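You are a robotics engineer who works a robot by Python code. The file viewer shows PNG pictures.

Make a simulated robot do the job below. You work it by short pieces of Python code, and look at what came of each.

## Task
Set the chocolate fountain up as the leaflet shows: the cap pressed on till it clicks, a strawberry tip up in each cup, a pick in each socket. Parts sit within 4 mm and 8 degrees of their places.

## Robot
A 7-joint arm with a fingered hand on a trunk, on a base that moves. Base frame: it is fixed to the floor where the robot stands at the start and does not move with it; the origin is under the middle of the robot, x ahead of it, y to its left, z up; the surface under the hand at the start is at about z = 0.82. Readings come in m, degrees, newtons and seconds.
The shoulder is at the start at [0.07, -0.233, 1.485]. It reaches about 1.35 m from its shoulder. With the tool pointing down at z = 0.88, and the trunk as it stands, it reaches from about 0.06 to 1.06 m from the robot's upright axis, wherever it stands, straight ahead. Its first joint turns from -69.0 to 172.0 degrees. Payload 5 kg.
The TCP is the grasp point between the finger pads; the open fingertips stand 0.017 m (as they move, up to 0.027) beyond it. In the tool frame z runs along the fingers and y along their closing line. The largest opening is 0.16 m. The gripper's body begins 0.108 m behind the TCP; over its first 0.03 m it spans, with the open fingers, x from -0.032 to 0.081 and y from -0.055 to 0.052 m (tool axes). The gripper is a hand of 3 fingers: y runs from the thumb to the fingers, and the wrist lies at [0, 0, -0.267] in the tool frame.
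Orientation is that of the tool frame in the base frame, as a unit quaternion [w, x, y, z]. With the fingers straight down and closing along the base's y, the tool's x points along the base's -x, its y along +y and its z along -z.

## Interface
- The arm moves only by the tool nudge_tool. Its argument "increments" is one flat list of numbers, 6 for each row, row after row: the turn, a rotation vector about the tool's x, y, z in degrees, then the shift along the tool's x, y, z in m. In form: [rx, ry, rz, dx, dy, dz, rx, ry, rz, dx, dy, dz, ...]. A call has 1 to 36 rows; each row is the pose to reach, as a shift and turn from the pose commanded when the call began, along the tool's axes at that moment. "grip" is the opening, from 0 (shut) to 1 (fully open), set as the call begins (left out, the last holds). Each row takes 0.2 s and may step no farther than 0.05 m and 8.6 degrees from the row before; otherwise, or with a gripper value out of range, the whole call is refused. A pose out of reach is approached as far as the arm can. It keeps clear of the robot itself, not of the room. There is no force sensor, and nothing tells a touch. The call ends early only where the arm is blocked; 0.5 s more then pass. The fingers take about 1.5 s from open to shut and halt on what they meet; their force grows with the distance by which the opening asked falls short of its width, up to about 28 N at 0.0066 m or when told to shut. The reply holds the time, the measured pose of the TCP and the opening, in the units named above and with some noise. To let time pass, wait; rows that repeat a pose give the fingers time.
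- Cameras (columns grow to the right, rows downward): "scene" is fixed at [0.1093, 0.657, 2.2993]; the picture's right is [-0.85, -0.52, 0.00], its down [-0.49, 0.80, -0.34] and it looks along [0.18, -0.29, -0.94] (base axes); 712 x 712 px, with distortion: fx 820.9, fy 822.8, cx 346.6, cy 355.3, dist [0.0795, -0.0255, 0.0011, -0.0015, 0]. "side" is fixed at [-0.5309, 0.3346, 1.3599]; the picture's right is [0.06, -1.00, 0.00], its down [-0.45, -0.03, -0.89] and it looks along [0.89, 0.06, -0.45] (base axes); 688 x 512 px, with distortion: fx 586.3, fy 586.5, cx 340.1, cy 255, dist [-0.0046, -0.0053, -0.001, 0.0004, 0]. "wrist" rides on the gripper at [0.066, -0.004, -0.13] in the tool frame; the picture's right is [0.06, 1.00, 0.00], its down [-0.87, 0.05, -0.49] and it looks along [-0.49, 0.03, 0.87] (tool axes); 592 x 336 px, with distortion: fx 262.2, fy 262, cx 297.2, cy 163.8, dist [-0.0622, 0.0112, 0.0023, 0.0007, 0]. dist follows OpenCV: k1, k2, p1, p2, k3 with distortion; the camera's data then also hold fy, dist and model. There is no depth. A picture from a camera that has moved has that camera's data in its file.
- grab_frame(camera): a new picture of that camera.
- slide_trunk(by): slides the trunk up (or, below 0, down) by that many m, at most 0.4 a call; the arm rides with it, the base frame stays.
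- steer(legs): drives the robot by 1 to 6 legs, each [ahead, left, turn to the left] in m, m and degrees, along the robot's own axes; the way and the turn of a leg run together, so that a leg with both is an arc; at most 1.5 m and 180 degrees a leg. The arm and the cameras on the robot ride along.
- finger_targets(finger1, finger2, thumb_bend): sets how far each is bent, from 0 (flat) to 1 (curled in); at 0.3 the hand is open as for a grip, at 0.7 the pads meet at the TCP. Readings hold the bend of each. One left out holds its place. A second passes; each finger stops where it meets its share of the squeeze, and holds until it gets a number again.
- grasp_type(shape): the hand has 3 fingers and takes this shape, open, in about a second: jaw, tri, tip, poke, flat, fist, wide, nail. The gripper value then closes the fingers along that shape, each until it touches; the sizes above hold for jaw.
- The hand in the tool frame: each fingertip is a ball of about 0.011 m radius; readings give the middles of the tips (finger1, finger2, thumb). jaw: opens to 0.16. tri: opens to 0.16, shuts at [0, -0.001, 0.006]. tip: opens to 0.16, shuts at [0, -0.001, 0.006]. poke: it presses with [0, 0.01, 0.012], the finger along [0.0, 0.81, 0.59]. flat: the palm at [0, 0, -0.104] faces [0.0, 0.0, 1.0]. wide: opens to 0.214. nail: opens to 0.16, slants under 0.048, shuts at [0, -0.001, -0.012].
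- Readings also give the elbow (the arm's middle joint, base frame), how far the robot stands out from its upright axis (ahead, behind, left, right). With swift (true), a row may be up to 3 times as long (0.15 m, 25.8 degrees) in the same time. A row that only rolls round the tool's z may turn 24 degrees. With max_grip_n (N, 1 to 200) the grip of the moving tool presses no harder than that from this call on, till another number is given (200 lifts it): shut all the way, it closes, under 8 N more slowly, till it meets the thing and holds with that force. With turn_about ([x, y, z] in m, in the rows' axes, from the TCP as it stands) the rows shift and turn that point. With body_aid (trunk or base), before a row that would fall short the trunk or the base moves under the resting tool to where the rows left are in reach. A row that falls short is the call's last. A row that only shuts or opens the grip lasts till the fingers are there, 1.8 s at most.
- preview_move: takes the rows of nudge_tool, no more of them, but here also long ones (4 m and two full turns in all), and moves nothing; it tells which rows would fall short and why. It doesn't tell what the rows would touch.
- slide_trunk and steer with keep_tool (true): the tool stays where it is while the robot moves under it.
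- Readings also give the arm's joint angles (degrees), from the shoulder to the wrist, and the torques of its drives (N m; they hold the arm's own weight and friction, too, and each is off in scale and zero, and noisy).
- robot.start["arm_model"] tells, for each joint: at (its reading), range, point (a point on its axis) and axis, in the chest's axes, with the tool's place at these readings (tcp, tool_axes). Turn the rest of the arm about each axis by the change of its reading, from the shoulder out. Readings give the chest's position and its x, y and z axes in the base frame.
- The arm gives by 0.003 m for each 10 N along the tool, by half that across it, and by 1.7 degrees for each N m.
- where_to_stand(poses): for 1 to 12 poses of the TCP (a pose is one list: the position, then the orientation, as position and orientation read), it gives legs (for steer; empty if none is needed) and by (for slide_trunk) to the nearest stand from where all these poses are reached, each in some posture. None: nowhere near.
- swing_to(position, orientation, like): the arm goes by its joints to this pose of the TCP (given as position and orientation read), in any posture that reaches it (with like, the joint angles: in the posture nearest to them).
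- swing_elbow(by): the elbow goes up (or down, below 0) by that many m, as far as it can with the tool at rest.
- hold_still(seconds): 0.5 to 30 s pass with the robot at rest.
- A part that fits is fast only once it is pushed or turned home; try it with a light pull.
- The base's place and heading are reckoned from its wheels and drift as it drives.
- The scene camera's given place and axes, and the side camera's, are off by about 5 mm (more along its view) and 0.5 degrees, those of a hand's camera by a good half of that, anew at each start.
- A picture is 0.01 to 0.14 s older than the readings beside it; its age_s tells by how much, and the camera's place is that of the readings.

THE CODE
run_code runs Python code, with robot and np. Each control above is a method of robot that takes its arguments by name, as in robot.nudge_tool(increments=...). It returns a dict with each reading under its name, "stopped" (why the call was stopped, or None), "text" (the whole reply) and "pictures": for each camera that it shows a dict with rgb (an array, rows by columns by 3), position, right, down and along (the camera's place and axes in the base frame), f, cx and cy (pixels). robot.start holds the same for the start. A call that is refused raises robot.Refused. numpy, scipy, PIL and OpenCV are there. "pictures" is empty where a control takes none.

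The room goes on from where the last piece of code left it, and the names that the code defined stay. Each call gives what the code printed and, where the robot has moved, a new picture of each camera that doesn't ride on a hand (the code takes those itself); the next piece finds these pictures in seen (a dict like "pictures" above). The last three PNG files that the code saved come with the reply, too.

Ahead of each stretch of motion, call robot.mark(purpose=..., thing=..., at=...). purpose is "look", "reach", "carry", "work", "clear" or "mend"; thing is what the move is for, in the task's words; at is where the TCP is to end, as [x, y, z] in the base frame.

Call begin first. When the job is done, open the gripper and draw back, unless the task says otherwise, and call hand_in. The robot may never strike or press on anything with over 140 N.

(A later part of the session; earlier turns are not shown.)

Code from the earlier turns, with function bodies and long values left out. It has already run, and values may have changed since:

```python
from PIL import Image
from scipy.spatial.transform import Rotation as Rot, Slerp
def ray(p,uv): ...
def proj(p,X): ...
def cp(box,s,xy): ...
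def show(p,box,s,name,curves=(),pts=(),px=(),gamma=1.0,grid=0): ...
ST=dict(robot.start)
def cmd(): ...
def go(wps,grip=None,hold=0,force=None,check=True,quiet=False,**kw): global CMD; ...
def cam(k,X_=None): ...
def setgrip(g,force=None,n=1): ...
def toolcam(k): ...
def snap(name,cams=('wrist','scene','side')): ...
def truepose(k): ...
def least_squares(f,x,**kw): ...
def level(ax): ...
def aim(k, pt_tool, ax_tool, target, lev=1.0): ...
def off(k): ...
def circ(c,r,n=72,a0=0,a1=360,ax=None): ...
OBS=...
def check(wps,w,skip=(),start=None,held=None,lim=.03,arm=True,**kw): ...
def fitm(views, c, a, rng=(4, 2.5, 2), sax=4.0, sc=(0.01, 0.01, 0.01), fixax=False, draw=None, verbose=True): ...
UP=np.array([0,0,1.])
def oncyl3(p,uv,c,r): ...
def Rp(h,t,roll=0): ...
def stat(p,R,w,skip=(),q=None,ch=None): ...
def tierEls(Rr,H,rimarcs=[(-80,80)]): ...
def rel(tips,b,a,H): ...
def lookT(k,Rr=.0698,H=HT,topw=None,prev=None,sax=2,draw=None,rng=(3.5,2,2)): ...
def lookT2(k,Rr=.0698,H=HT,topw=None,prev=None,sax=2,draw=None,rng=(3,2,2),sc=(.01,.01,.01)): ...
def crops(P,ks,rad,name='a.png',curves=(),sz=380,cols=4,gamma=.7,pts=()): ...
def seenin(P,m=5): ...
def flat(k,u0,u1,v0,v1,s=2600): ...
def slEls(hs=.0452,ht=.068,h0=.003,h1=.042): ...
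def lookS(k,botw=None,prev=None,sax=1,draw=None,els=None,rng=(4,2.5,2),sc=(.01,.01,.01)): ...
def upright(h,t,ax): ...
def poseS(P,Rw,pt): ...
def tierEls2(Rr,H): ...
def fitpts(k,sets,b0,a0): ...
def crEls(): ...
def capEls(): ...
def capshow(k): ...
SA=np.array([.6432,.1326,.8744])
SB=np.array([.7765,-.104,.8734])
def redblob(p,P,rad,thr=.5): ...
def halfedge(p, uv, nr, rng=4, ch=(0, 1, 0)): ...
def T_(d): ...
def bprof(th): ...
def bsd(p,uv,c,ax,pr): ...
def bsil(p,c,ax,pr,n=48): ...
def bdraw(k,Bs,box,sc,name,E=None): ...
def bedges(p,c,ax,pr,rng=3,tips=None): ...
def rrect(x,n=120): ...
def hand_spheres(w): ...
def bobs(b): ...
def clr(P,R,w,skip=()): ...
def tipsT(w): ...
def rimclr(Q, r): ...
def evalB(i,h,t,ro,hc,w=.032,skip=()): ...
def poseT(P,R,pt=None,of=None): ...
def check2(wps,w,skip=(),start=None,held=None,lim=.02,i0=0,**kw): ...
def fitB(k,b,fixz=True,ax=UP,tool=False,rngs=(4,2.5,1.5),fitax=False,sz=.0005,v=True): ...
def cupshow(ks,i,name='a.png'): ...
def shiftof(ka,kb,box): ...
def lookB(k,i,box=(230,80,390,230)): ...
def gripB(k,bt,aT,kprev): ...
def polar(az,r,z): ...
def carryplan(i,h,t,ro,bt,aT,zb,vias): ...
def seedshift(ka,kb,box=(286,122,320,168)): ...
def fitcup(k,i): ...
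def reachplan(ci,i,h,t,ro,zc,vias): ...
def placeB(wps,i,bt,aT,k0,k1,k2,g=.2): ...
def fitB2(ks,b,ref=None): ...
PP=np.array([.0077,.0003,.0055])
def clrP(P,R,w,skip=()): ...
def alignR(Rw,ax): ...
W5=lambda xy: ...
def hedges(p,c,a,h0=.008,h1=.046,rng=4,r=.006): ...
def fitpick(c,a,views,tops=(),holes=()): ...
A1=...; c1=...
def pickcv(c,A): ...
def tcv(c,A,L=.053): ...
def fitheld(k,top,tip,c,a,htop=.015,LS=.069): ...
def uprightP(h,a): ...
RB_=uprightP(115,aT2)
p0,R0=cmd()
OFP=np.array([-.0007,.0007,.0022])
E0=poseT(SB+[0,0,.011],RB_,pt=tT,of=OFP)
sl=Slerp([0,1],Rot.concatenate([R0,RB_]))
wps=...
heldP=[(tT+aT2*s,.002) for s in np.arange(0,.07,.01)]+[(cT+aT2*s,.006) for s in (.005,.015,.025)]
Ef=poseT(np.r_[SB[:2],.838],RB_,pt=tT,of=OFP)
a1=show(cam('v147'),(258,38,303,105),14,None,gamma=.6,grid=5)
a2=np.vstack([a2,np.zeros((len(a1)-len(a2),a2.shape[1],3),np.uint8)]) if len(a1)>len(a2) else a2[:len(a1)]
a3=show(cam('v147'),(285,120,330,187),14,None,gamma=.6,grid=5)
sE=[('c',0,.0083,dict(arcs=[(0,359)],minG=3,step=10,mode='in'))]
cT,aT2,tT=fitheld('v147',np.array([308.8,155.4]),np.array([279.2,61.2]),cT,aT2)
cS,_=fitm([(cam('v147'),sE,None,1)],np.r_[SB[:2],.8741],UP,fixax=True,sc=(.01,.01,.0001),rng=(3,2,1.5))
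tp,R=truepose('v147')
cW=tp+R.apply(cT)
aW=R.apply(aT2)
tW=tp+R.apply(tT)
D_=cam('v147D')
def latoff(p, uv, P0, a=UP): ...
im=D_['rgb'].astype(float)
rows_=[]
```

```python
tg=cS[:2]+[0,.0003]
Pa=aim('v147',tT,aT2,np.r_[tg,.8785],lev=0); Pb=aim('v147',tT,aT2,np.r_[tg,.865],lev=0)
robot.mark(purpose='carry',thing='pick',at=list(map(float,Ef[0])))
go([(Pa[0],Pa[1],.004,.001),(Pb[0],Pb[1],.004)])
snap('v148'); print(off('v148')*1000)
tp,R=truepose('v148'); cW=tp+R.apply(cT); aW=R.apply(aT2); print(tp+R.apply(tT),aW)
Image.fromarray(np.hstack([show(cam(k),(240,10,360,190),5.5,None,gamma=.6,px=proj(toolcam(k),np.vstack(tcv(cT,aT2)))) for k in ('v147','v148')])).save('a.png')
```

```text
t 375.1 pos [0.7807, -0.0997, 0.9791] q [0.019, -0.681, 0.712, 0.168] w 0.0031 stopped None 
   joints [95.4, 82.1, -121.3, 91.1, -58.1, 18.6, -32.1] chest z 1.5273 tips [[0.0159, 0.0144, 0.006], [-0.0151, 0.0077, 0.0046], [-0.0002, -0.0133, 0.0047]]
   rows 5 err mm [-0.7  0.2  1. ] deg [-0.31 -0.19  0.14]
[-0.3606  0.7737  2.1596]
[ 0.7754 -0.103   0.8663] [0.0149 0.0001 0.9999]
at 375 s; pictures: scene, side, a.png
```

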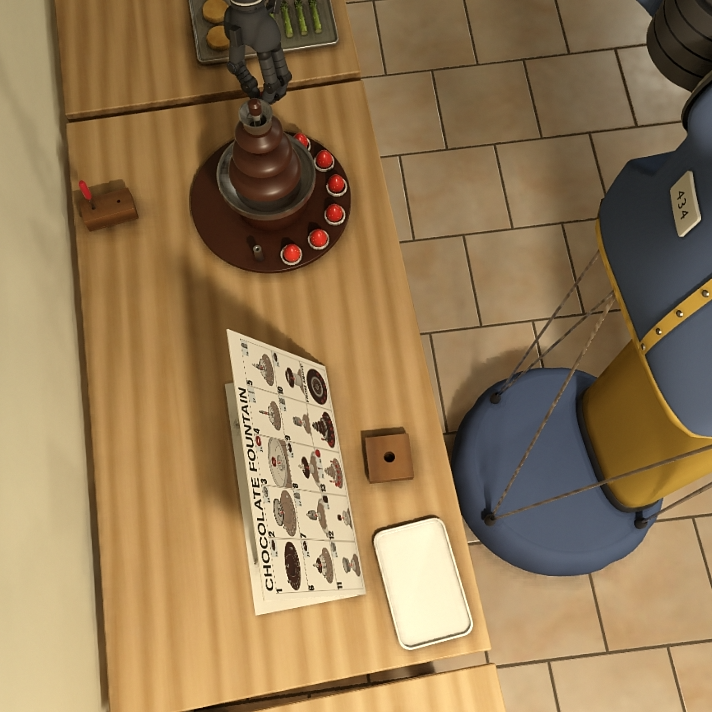

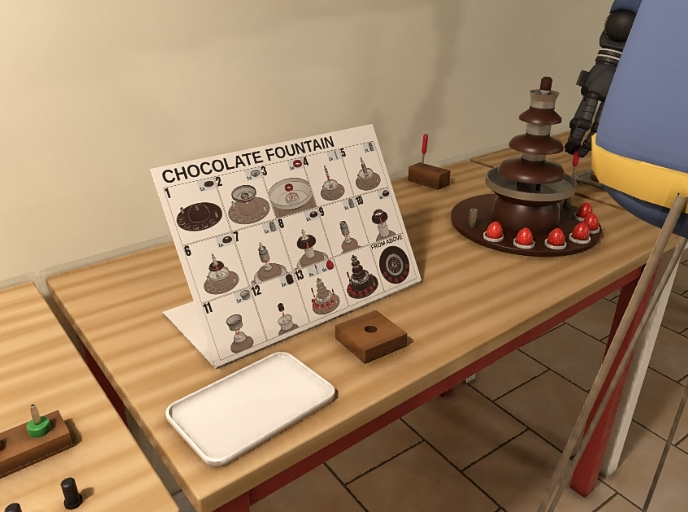

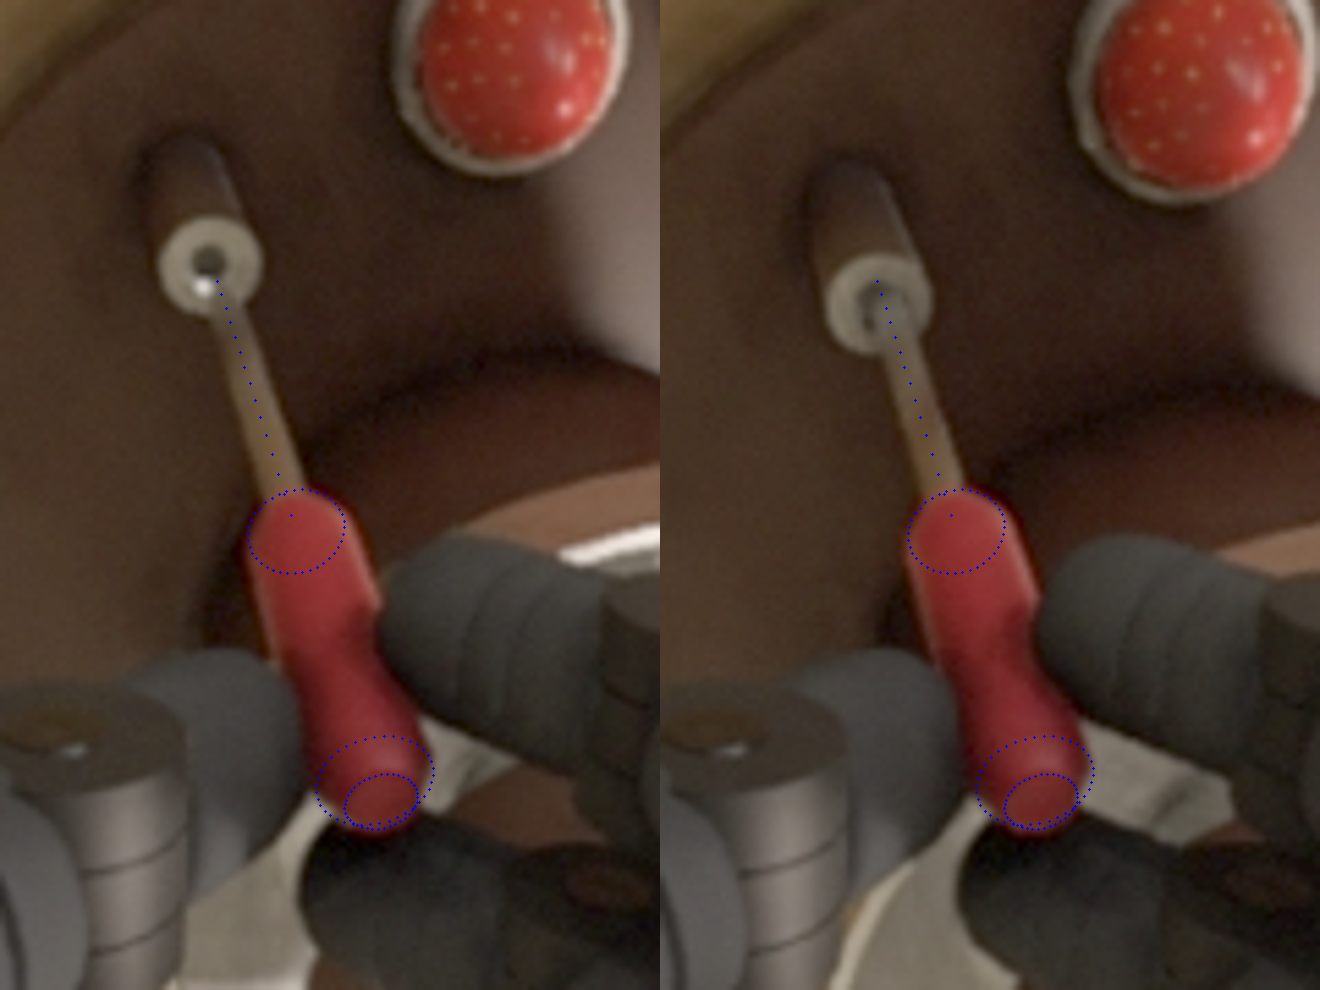

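```python
Pc=aim('v148',tT,aT2,np.r_[tg+[-.0001,0],.8385],lev=0)
check2([Pc],.02,skip=('cups','tray'),lim=.03)
go([(Pc[0],Pc[1],.009)])
snap('v149'); print(off('v149')*1000); tp,R=truepose('v149'); print(tp+R.apply(tT))
robot.mark(purpose='clear',thing='pick',at=list(map(float,Pc[0])))
setgrip(.15)
snap('v150')
Image.fromarray(np.hstack([show(cam(k),(240,10,360,190),5.5,None,gamma=.6,px=proj(toolcam(k),np.vstack(tcv(cT,aT2)))) for k in ('v149','v150')])).save('a.png')
Image.fromarray(np.hstack([show(cam(k),(555,145,600,220),11,None,gamma=.6,grid=5) for k in ('v149D','v150D')])).save('b.png')
```

```text
3 rows; near: [('bowl', 16, 'f2tip', 3.0)]
t 376.3 pos [0.7809, -0.0995, 0.9534] q [0.018, -0.681, 0.712, 0.169] w 0.0031 stopped None 
   joints [92.5, 80.9, -121.7, 89.7, -54.7, 18.9, -32.1] chest z 1.5273 tips [[0.0159, 0.0144, 0.006], [-0.0151, 0.0077, 0.0046], [-0.0002, -0.0133, 0.0047]]
   rows 4 err mm [-1.1 -0.2  3. ] deg [-0.31 -0.03  0.16]
[-1.2005 -0.0789  2.7807]
[ 0.775  -0.1033  0.8391]
t 377.4 pos [0.7808, -0.0995, 0.9536] q [0.019, -0.681, 0.712, 0.168] w 0.0239 stopped None 
   joints [92.5, 80.9, -121.7, 89.7, -54.7, 18.8, -32.0] chest z 1.5273 tips [[0.015, 0.0216, 0.0061], [-0.0156, 0.0224, 0.006], [0.0001, -0.024, 0.0049]]
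at 377 s; pictures: scene, side, a.png, b.png
```

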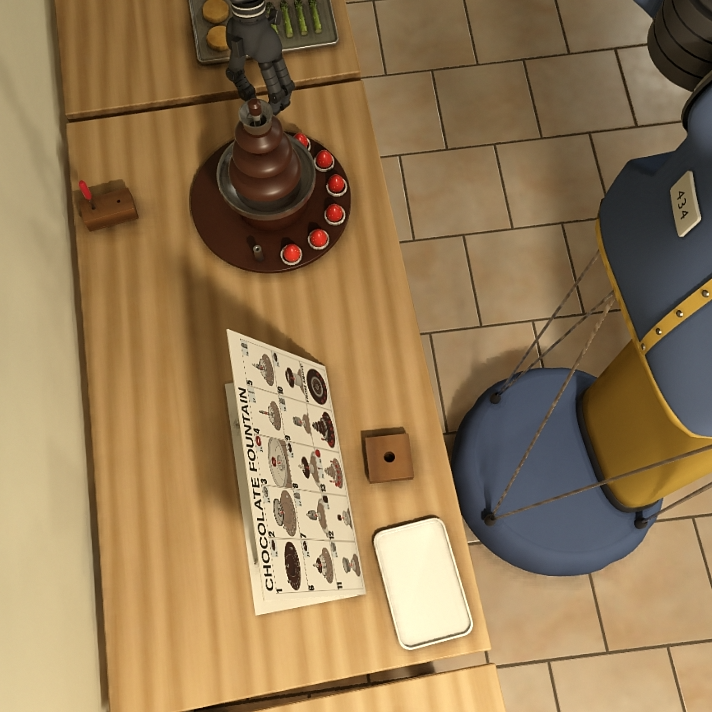

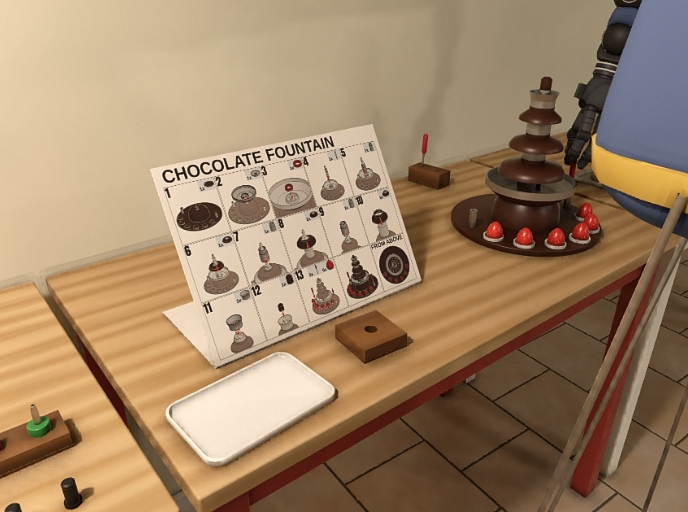

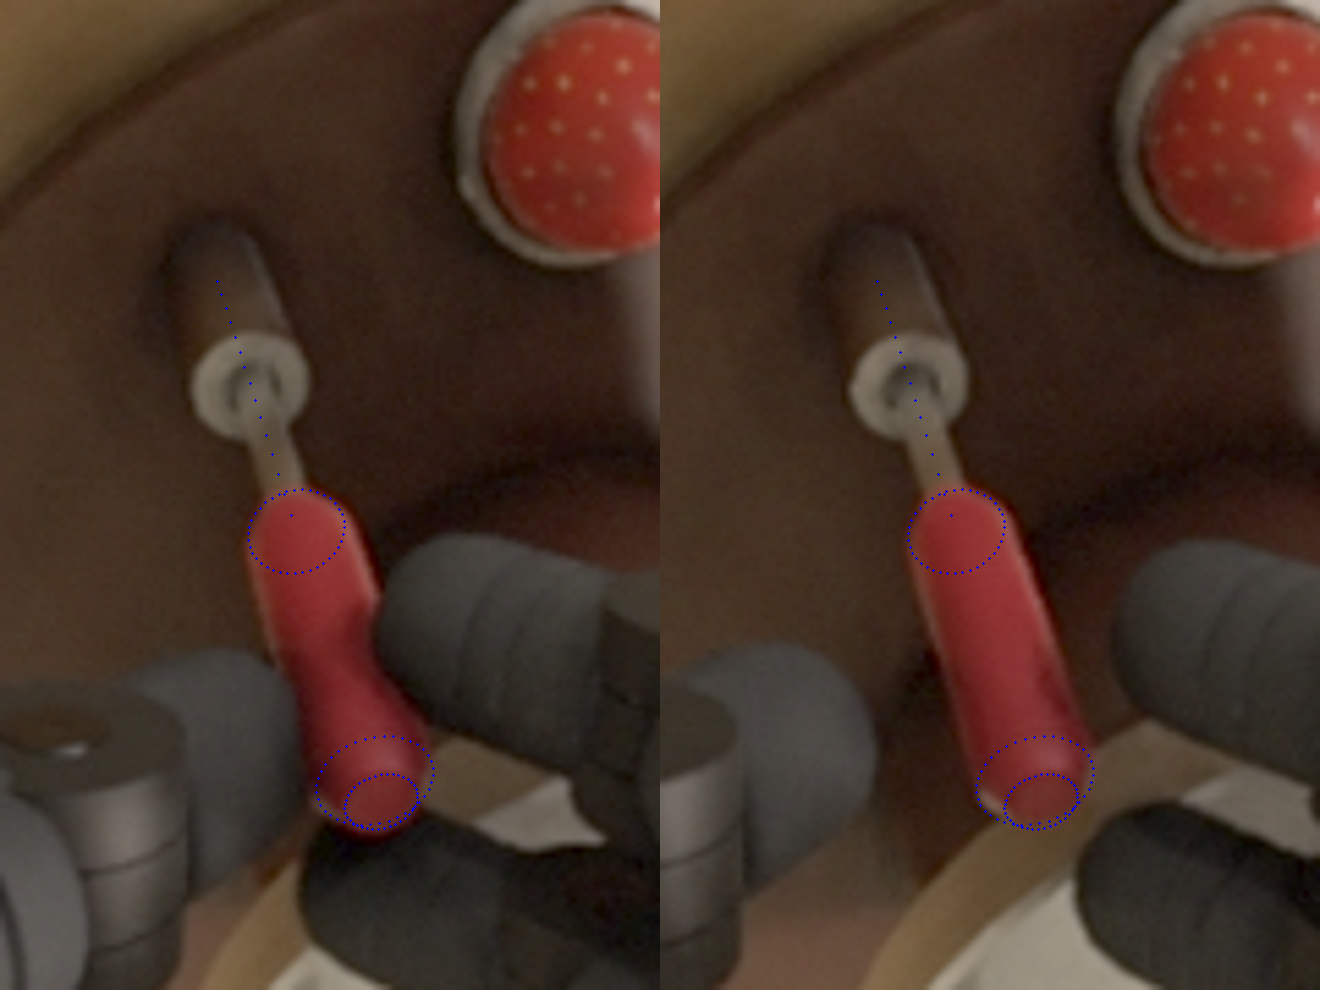

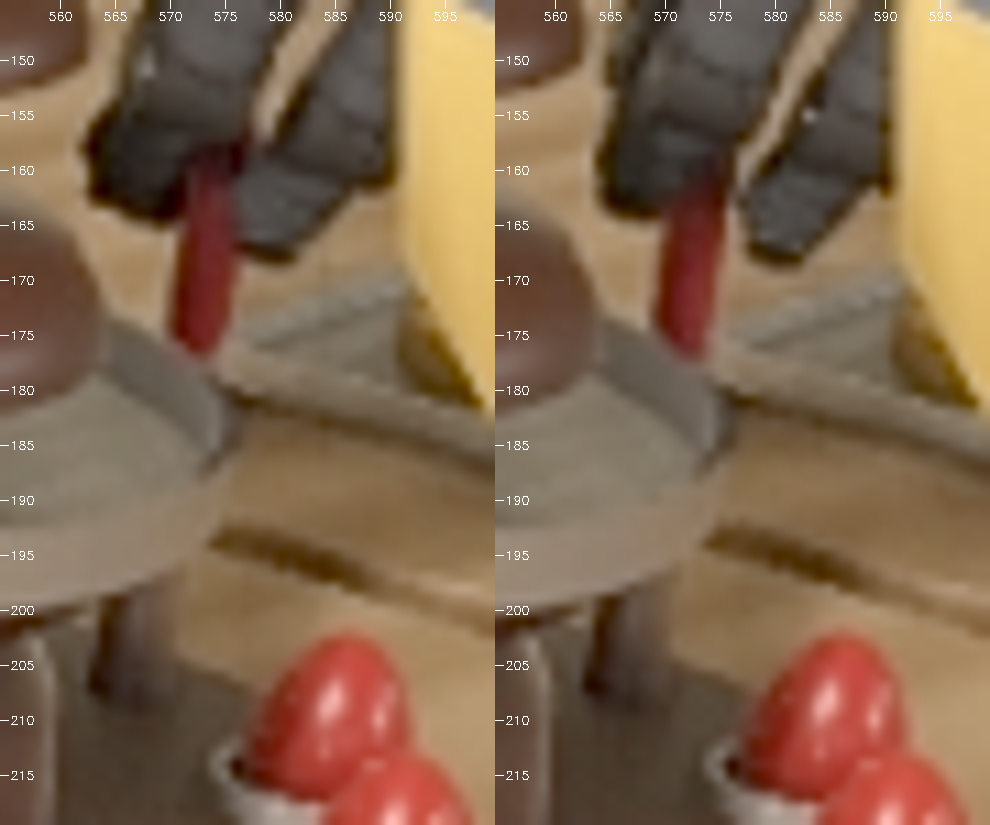

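```python
tops1=[('v143',W5((400,698)),1.5),('v144',cp((230,40),6,(330,980)),2),('v145',cp((230,20),5,(276,918)),2)]
def fitpick2(c,a,views,tops,holes):
    x=np.r_[c[:2],a[:2]/a[2]]; CA=lambda x:(np.r_[x[:2],.895],np.r_[x[2:4],1]/np.linalg.norm(np.r_[x[2:4],1]))
    def f(x):
        c,a=CA(x); return np.concatenate([w*(proj(cam(k),c+a*.053)-uv) for k,uv,w in tops]+[w*(proj(cam(k),c-a*.034)-uv) for k,uv,w in holes])
    s=least_squares(f,x); print(s.x,s.fun.round(1)); return CA(s.x)
c1,A1=fitpick2(c1,A1,None,tops1,[('v143',W5((366,416)),1),('v146',np.array([271.5,95.5]),1)])
G1=c1+A1*.037; print(G1,A1); OBS['pick1']=[(G1[:2],.0061,.86,.948)]; OBS['pickB']=[(SB[:2]+[0,.003],.007,.87,.962)]
OFP=np.array([-.001,.001,.002]); PP2=PP+[.0005,.0003,0]
p0,R0=cmd()
for h,t in ((72,18),(75,20),(78,22)):
    RP1=alignR(Rp(h,t),A1); Gp=poseT(G1,RP1,pt=PP2,of=OFP); sl=Slerp([0,1],Rot.concatenate([R0,RP1]))
    wps=[(p0+[0,0,.05],R0,.018,.015),(np.array([.90,-.06,1.02]),sl(.4),None,.12),(Gp[0]+A1*.05+[-.003,-.003,0],RP1,None,.025),(Gp[0]+A1*.012,RP1,.02,.01),(Gp[0],RP1,.008)]
    check2(wps,.024,skip=('cups','tray'),lim=.03)
_=check(wps,.024,skip=('cups','tray'),lim=.04)
```

```text
[ 0.9717  0.224  -0.0027 -0.0554] [ 1.7 -0.3 -0.6  0.4 -0.5 -0.2  0.4 -0.3 -0.4  0.3]
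[0.9716 0.2219 0.9319] [-0.0027 -0.0553  0.9985]
18 rows; near: [('bowl', 16, 'f2tip', 0.0), ('pick1', 6, 'f1tip', 16.0), ('stack', 29, 'f2', 0.0), ('pickB', 5, 'f1tip', 0.0), ('wall', 12, 'f2tip', 18.0)]
18 rows; near: [('bowl', 16, 'f2tip', 0.0), ('pick1', 6, 'f1tip', 16.5), ('stack', 29, 'f2', 0.0), ('pickB', 5, 'f1tip', 0.0), ('wall', 13, 'f2tip', 18.0)]
18 rows; near: [('bowl', 16, 'f2tip', 0.0), ('pick1', 6, 'f1tip', 17.0), ('stack', 29, 'f2', 0.0), ('pickB', 5, 'f1tip', 0.0), ('wall', 15, 'f2tip', 18.0)]
18 rows; near: [('bowl', 23, 'f2tip', 0), ('pick1', 6, 'f1tip', 16), ('stack', 31, 'f2tip', 0), ('pickB', 5, 'f1tip', 0), ('wall', 15, 'f2tip', 17)] joint margin 23 j5 row 3 [ 74.  52. -96.  57. -46.  13.   3.]
at 377 s; pictures: none, as the robot has not moved
```

```python
RP1=alignR(Rp(75,20),A1); Gp=poseT(G1,RP1,pt=PP2,of=OFP); sl=Slerp([0,1],Rot.concatenate([R0,RP1]))
wps=[(p0+[0,0,.05],R0,.018,.015),(np.array([.90,-.06,1.02]),sl(.4),None,.12),(Gp[0]+A1*.05+[-.003,-.003,0],RP1,None,.025),(Gp[0]+A1*.012,RP1,.02,.01),(Gp[0],RP1,.008)]
robot.mark(purpose='reach',thing='pick',at=list(map(float,Gp[0])))
go(wps)
snap('v151'); print(off('v151')*1000)
tp,R=truepose('v151'); cT=R.inv().apply(c1-tp); aT=R.inv().apply(A1); print('pred at pinch',cT+aT*((PP-cT)@aT),aT,'htop',(cT+aT*.053-PP)@aT)
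show(toolcam('v151'),(250,40,350,180),8,'a.png',gamma=.7,curves=tcv(cT,aT),grid=10)
D_=cam('v151D'); show(D_,(555,145,600,220),11,'b.png',gamma=.6,grid=5,pts=[np.r_[SB[:2],z] for z in (.905,.957)]);
```

```text
t 381.6 pos [0.9777, 0.2254, 0.9396] q [0.122, -0.4, 0.894, 0.159] w 0.0243 stopped None 
   joints [82.1, 52.0, -111.0, 61.1, -40.8, 14.8, 13.9] chest z 1.5233 tips [[0.0149, 0.0232, 0.0059], [-0.0156, 0.0224, 0.006], [0.0001, -0.024, 0.0049]]
   rows 18 err mm [-0.3  1.4  1.9] deg [-0.01 -0.12  0.3 ]
[-0.5029  1.7724  2.2176]
pred at pinch [0.009  0.0005 0.0051] [-0.3055  0.1538 -0.9397] htop 0.015726963419526317
at 382 s; pictures: scene, side, a.png, b.png
```

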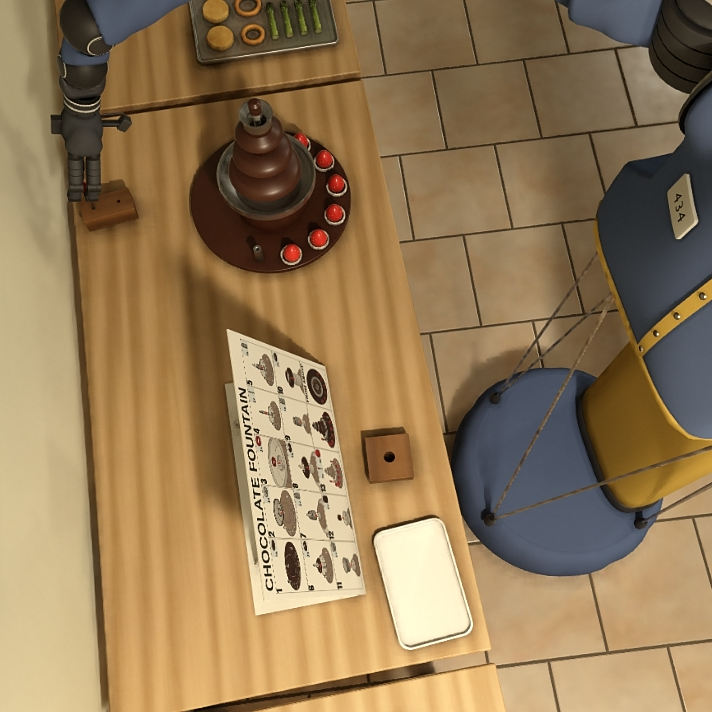

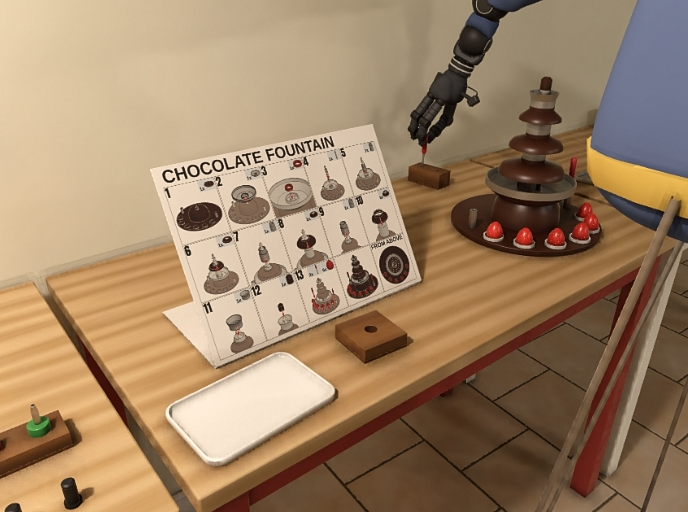

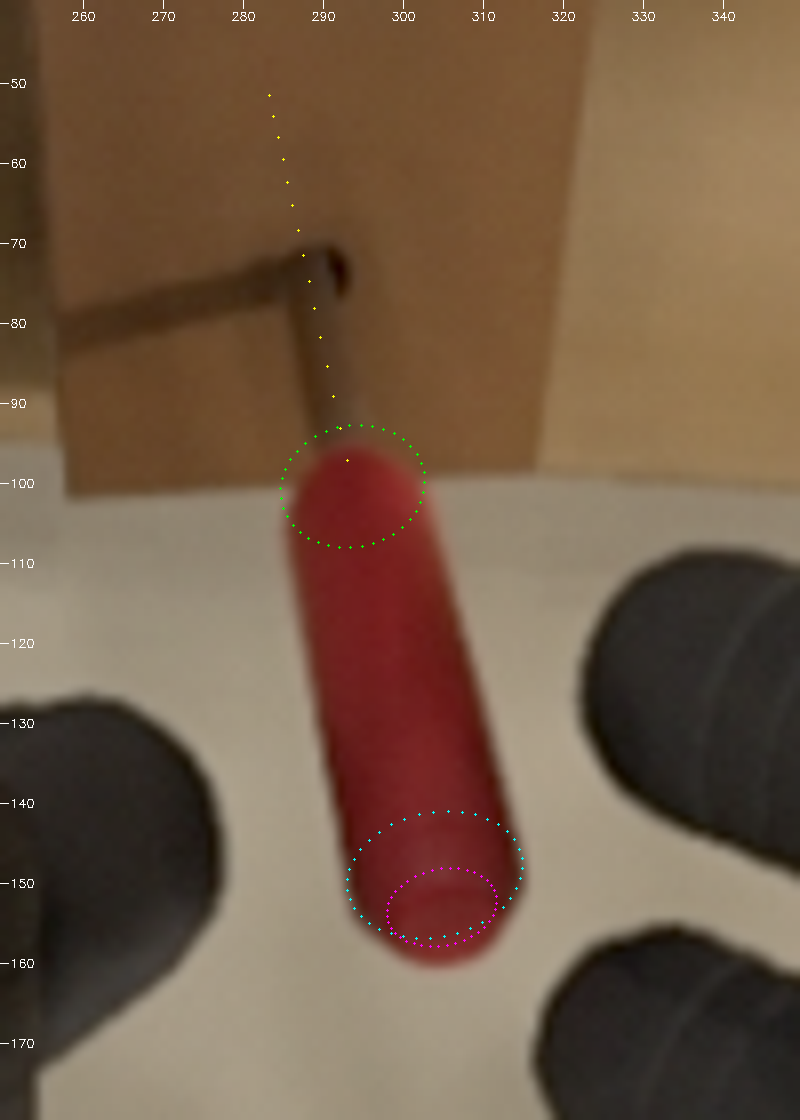

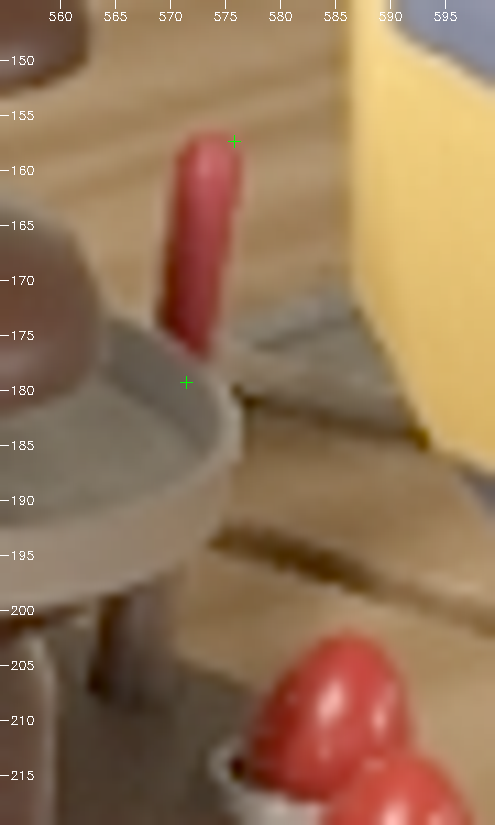

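```python
setgrip(0,force=5)
snap('v152'); print(off('v152')*1000,ST['bend'])
Image.fromarray(np.hstack([show(toolcam(k),(250,40,350,180),7,None,gamma=.7,grid=10) for k in ('v145','v151','v152')])).save('a.png')
```

```text
t 383.0 pos [0.9773, 0.224, 0.9381] q [0.121, -0.4, 0.894, 0.159] w 0.0056 stopped None 
   joints [82.1, 52.0, -111.0, 61.1, -40.8, 14.7, 13.9] chest z 1.5233 tips [[0.0147, 0.0167, 0.0065], [-0.0157, 0.0086, 0.005], [0.0006, -0.0131, 0.0053]]
[-0.6745  0.782   0.5433] [0.67, 0.71, 0.69]
at 383 s; pictures: scene, side
```

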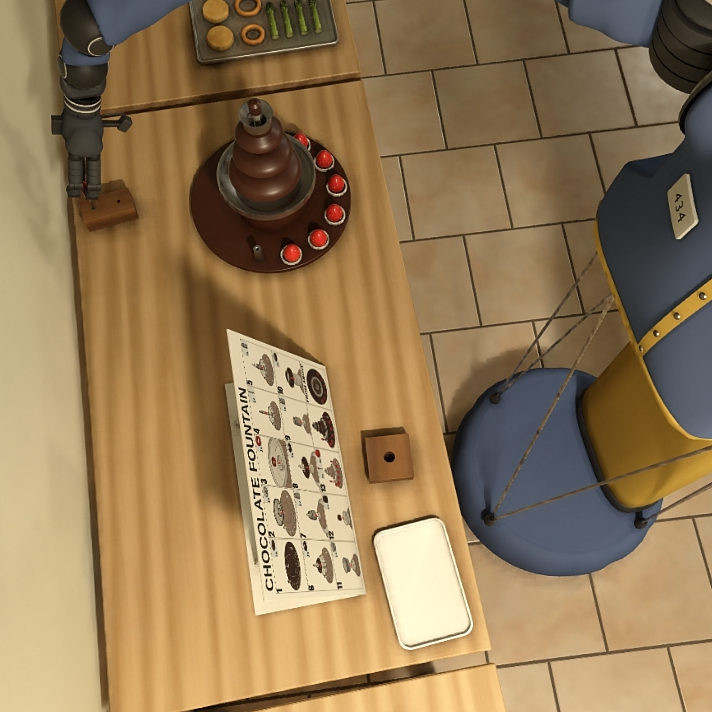

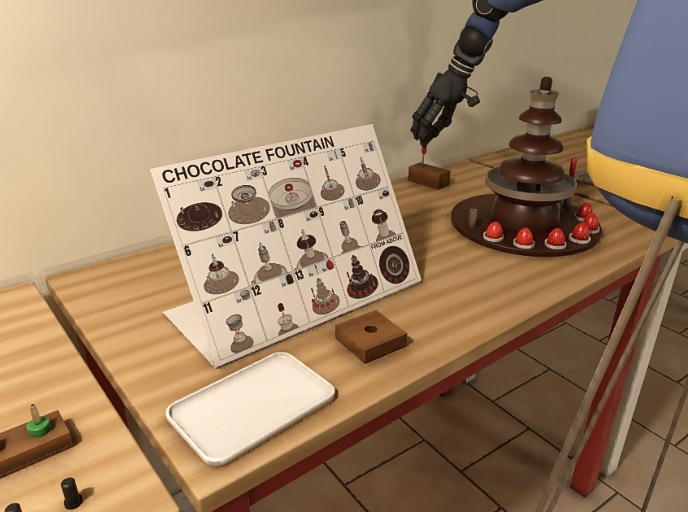

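```python
Image.fromarray(np.hstack([show(toolcam(k),(250,40,350,180),6,None,gamma=.7,grid=10) for k in ('v145','v151','v152')])).save('d.png')
```

```text
at 383 s; pictures: d.png
```

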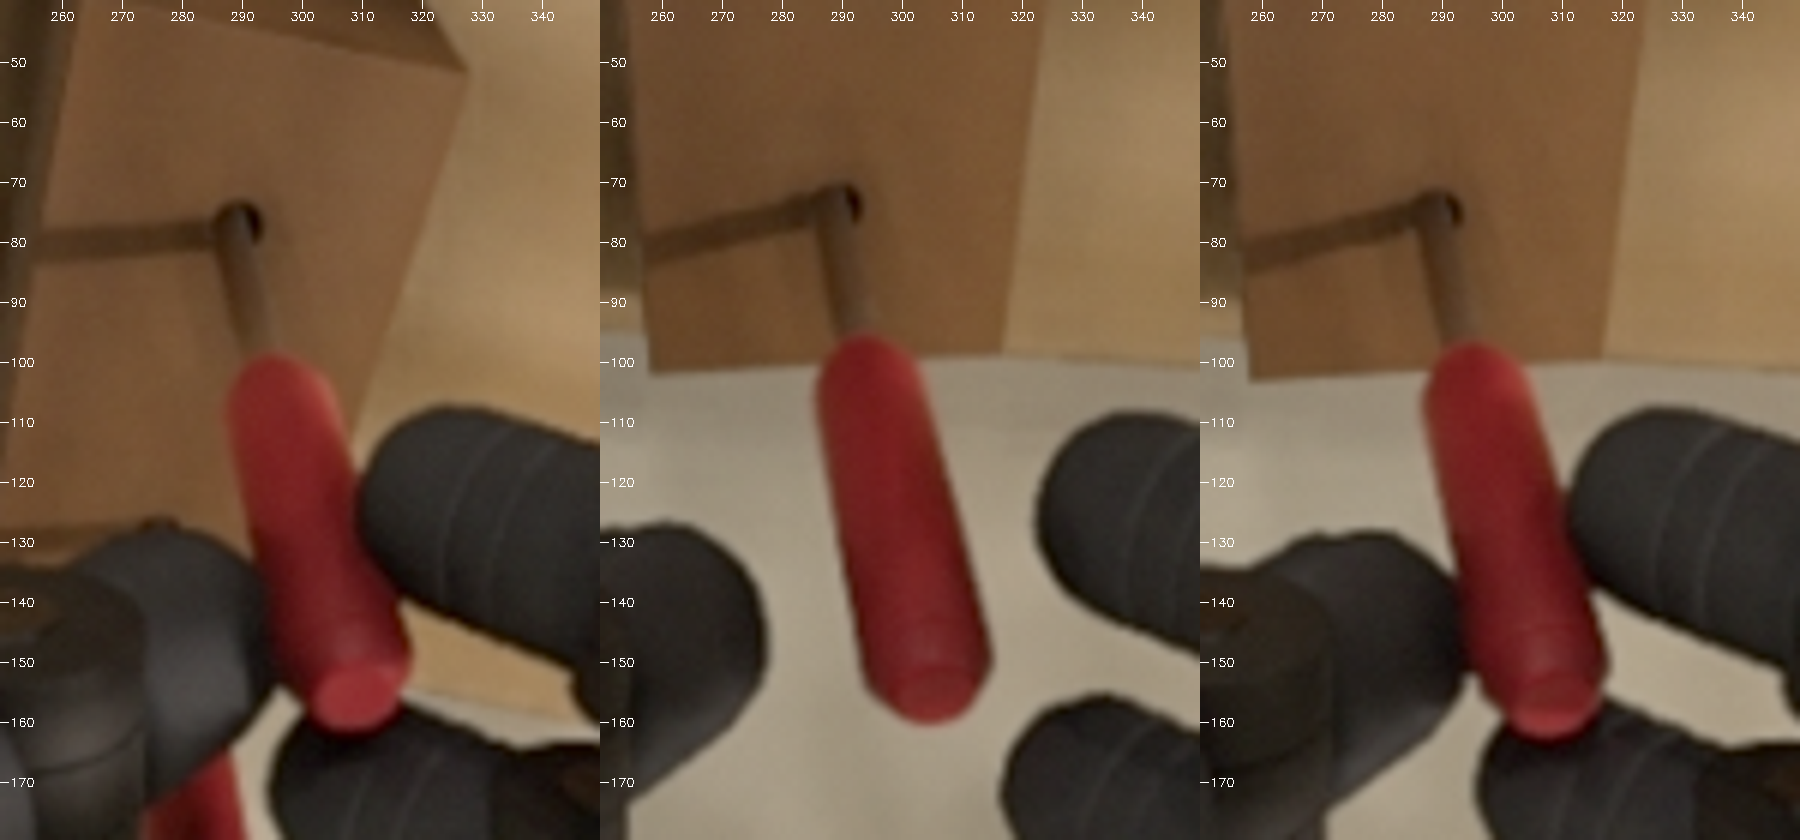

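```python
p0,R0=cmd(); up=np.array([-.01,-.035,1])
robot.mark(purpose='carry',thing='pick',at=list(map(float,SA+[0,0,.078])))
go([(p0+up*.055,R0,.014)])
snap('v153'); print(off('v153')*1000,ST['bend'])
a1=show(toolcam('v153'),(260,35,310,105),12,None,gamma=.9,grid=5); a2=show(toolcam('v153'),(280,115,330,185),12,None,gamma=.6,grid=5)
Image.fromarray(np.hstack([a1,a2])).save('e.png')
```

```text
t 384.5 pos [0.9768, 0.2222, 0.995] q [0.121, -0.4, 0.894, 0.159] w 0.0033 stopped None 
   joints [86.0, 54.2, -109.9, 64.8, -45.2, 13.8, 13.9] chest z 1.5233 tips [[0.0147, 0.0151, 0.0059], [-0.0149, 0.0081, 0.0047], [0.0008, -0.0116, 0.0043]]
   rows 5 err mm [-0.6  0.2  2.3] deg [-0.06 -0.02  0.32]
[-0.5929  0.4955  2.0673] [0.68, 0.71, 0.69]
at 385 s; pictures: scene, side, e.png
```

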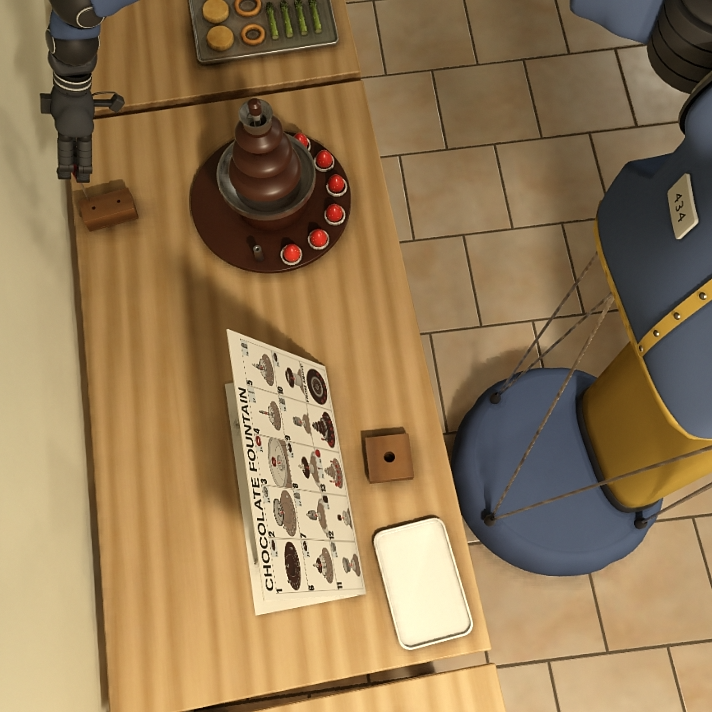

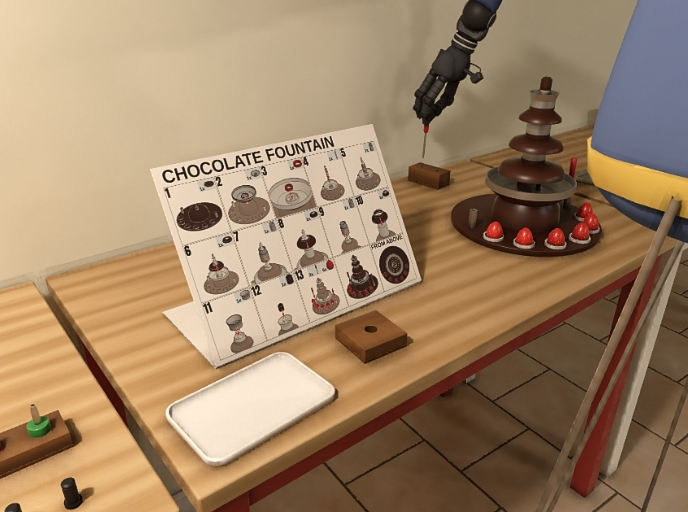

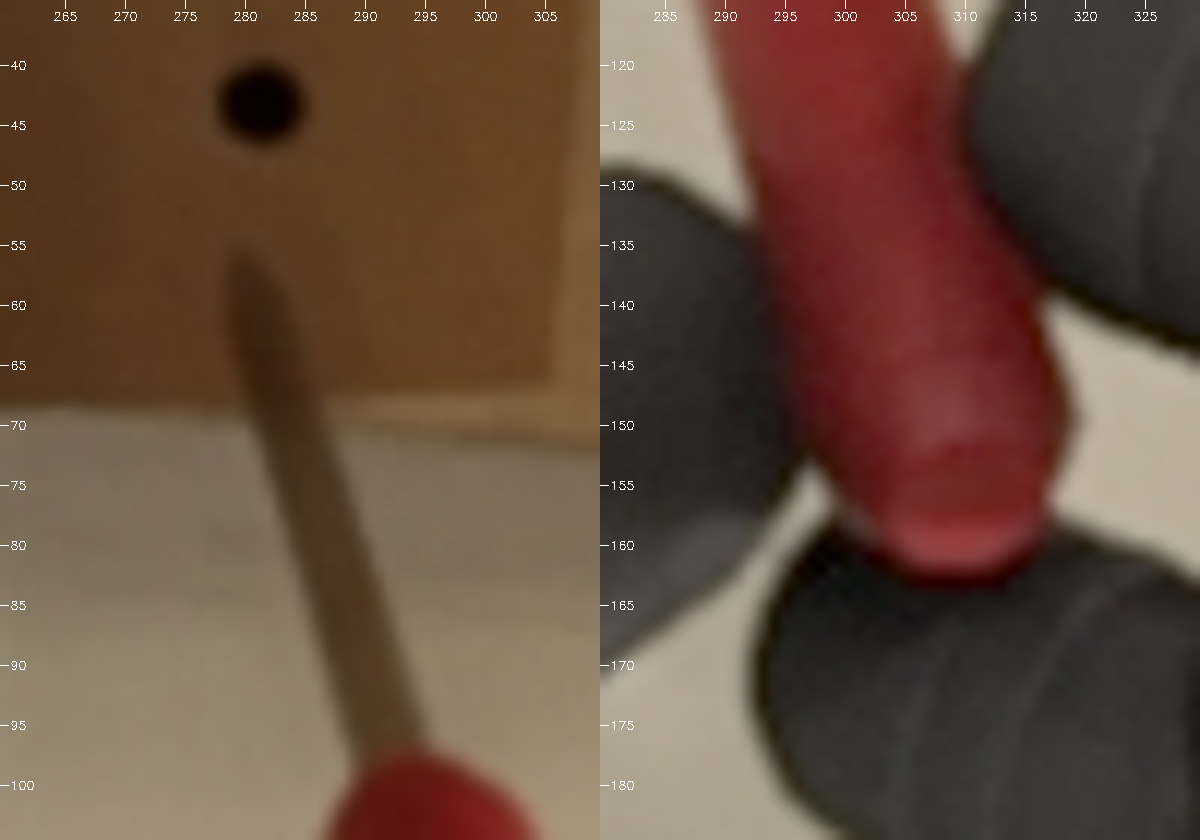

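```python
cT,aT2,tT=fitheld('v153',np.array([309.7,157.0]),np.array([279.6,55.0]),cT,aT,htop=.0165)
tp,R=truepose('v153'); cW=tp+R.apply(cT); aW=R.apply(aT2); print(cW,aW,tp+R.apply(tT))
crops(cW-aW*.02,['v153','v153S','v153D'],.07,'b.png',cols=3,sz=600,curves=tcv(cW,aW))
del OBS['pick1']
heldP=[(tT+aT2*s,.002) for s in np.arange(0,.07,.01)]+[(cT+aT2*s,.006) for s in (.005,.015,.025)]
p0,R0=cmd(); OFP=np.array([-.0005,0,.0015])
for h in (-10,0,8):
    RA_=uprightP(h,aT2); E0=poseT(SA+[0,0,.012],RA_,pt=tT,of=OFP); sl=Slerp([0,1],Rot.concatenate([R0,RA_]))
    wps=[(p0+[-.035,-.003,.018],sl(.05),None,.03),(np.array([.76,.225,1.025]),sl(.6),None,.12),(E0[0]+[0,.012,.014],RA_,None,.02),(E0[0],RA_,.02)]
    print(h); check2(wps,.004,skip=('cups','tray'),held=heldP,lim=.035); _=check(wps,.004,skip=('cups','tray'),lim=.035)
    Ef=poseT(np.r_[SA[:2],.838],RA_,pt=tT,of=OFP); check2([Ef],.024,skip=('cups','tray'),start=E0,lim=.04)
```

```text
c [ 0.0179 -0.0048  0.0403] a [-0.305   0.2022 -0.9306] tip [ 0.0389 -0.0188  0.1045] at pinch [0.0067 0.0025 0.0063] res [ 0.12 -0.04  0.09 -0.03  0.  ] dist to tips [14.9, 20.4, 15.4]
[0.9724 0.2228 0.9507] [-0.0372 -0.0217  0.9991] [0.975  0.2243 0.8817]
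-10
17 rows; near: [('sockA', 8, 'held', 17.0), ('pblock', 20, 'held', 0.0), ('wall', 14, 'f2tip', 0.0)]
17 rows; near: [('wall', 18, 'f2tip', 0)] joint margin 3 j5 row 14 [  87.   57. -111.  118.  -78.  -33.  145.]
4 rows; near: [('bowl', 14, 'thtip', 4.0), ('stack', 36, 'th', 3.75)]
0
16 rows; near: [('sockA', 8, 'held', 16.0), ('pblock', 20, 'held', 0.0), ('wall', 14, 'f2tip', 0.0)]
16 rows; near: [('wall', 18, 'f2tip', 0)] joint margin 6 j5 row 13 [  83.   60. -106.  119.  -75.  -35.  131.]
4 rows; near: [('bowl', 10, 'th', 4.0), ('stack', 29, 'th', 4.0)]
8
15 rows; near: [('sockA', 8, 'held', 15.0), ('pblock', 20, 'held', 0.0), ('wall', 14, 'f2tip', 0.0)]
15 rows; near: [('wall', 18, 'f2tip', 0)] joint margin 10 j5 row 12 [  81.   63. -103.  120.  -72.  -36.  120.]
4 rows; near: [('bowl', 8, 'thtip', 4.0), ('stack', 22, 'th', 4.0)]
at 385 s; pictures: b.png
```

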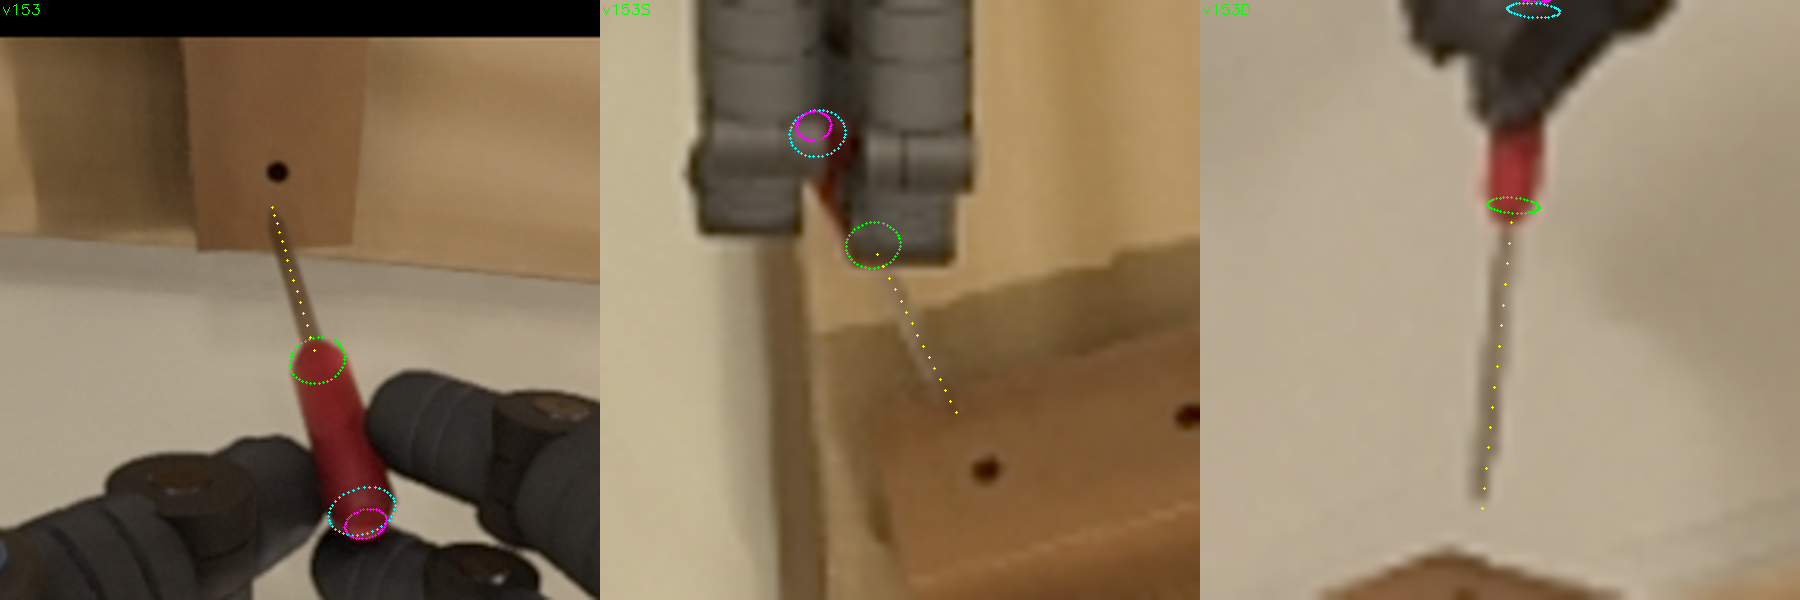

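```python
RA_=uprightP(3,aT2); E0=poseT(SA+[0,0,.012],RA_,pt=tT,of=OFP); sl=Slerp([0,1],Rot.concatenate([R0,RA_]))
wps=[(p0+[-.035,-.003,.018],sl(.05),None,.03),(np.array([.76,.225,1.025]),sl(.6),None,.12),(E0[0]+[0,.012,.014],RA_,None,.02),(E0[0],RA_,.02)]
Ef=poseT(np.r_[SA[:2],.838],RA_,pt=tT,of=OFP)
robot.mark(purpose='carry',thing='pick',at=list(map(float,Ef[0])))
go(wps,acc=.2)
snap('v154'); print(off('v154')*1000)
tp,R=truepose('v154'); cW=tp+R.apply(cT); aW=R.apply(aT2); print(tp+R.apply(tT),aW)
a1=show(cam('v154'),(258,32,308,102),12,None,gamma=.7,grid=5,pts=[tp+R.apply(tT)]); a2=show(cam('v154'),(280,115,330,185),12,None,gamma=.6,grid=5,pts=[cW+aW*.053])
Image.fromarray(np.hstack([a1,a2])).save('a.png')
crops(SA+[0,0,.025],['v154S','v154D'],.06,'b.png',cols=2,sz=800,curves=tcv(cW,aW)+[circ(SA,.0083)]);
cS,_=fitm([(cam('v154'),sE,None,1)],np.r_[SA[:2],.8743],UP,fixax=True,sc=(.01,.01,.0001),rng=(3,2,1.5))
```

```text
t 389.0 pos [0.6446, 0.1262, 0.999] q [0.172, 0.208, 0.961, 0.067] w 0.003 stopped None 
   joints [83.3, 61.3, -106.7, 120.0, -73.4, -35.5, 127.5] chest z 1.5253 tips [[0.0147, 0.0151, 0.0059], [-0.0149, 0.0081, 0.0047], [-0.0001, -0.0111, 0.0046]]
   rows 17 err mm [-1.6 -0.9  1.2] deg [-0.05  0.19 -0.05]
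[-1.7764 -1.6026  1.8774]
[0.6417 0.131  0.8868] [0.0025 0.0002 1.    ]
bottom [0.6434 0.1312 0.8743] axis [ 0. -0.  1.] n [[34]] mad 0.20 sd [0.17 0.14 0.1  0.01 0.01]
at 389 s; pictures: scene, side, a.png, b.png
```

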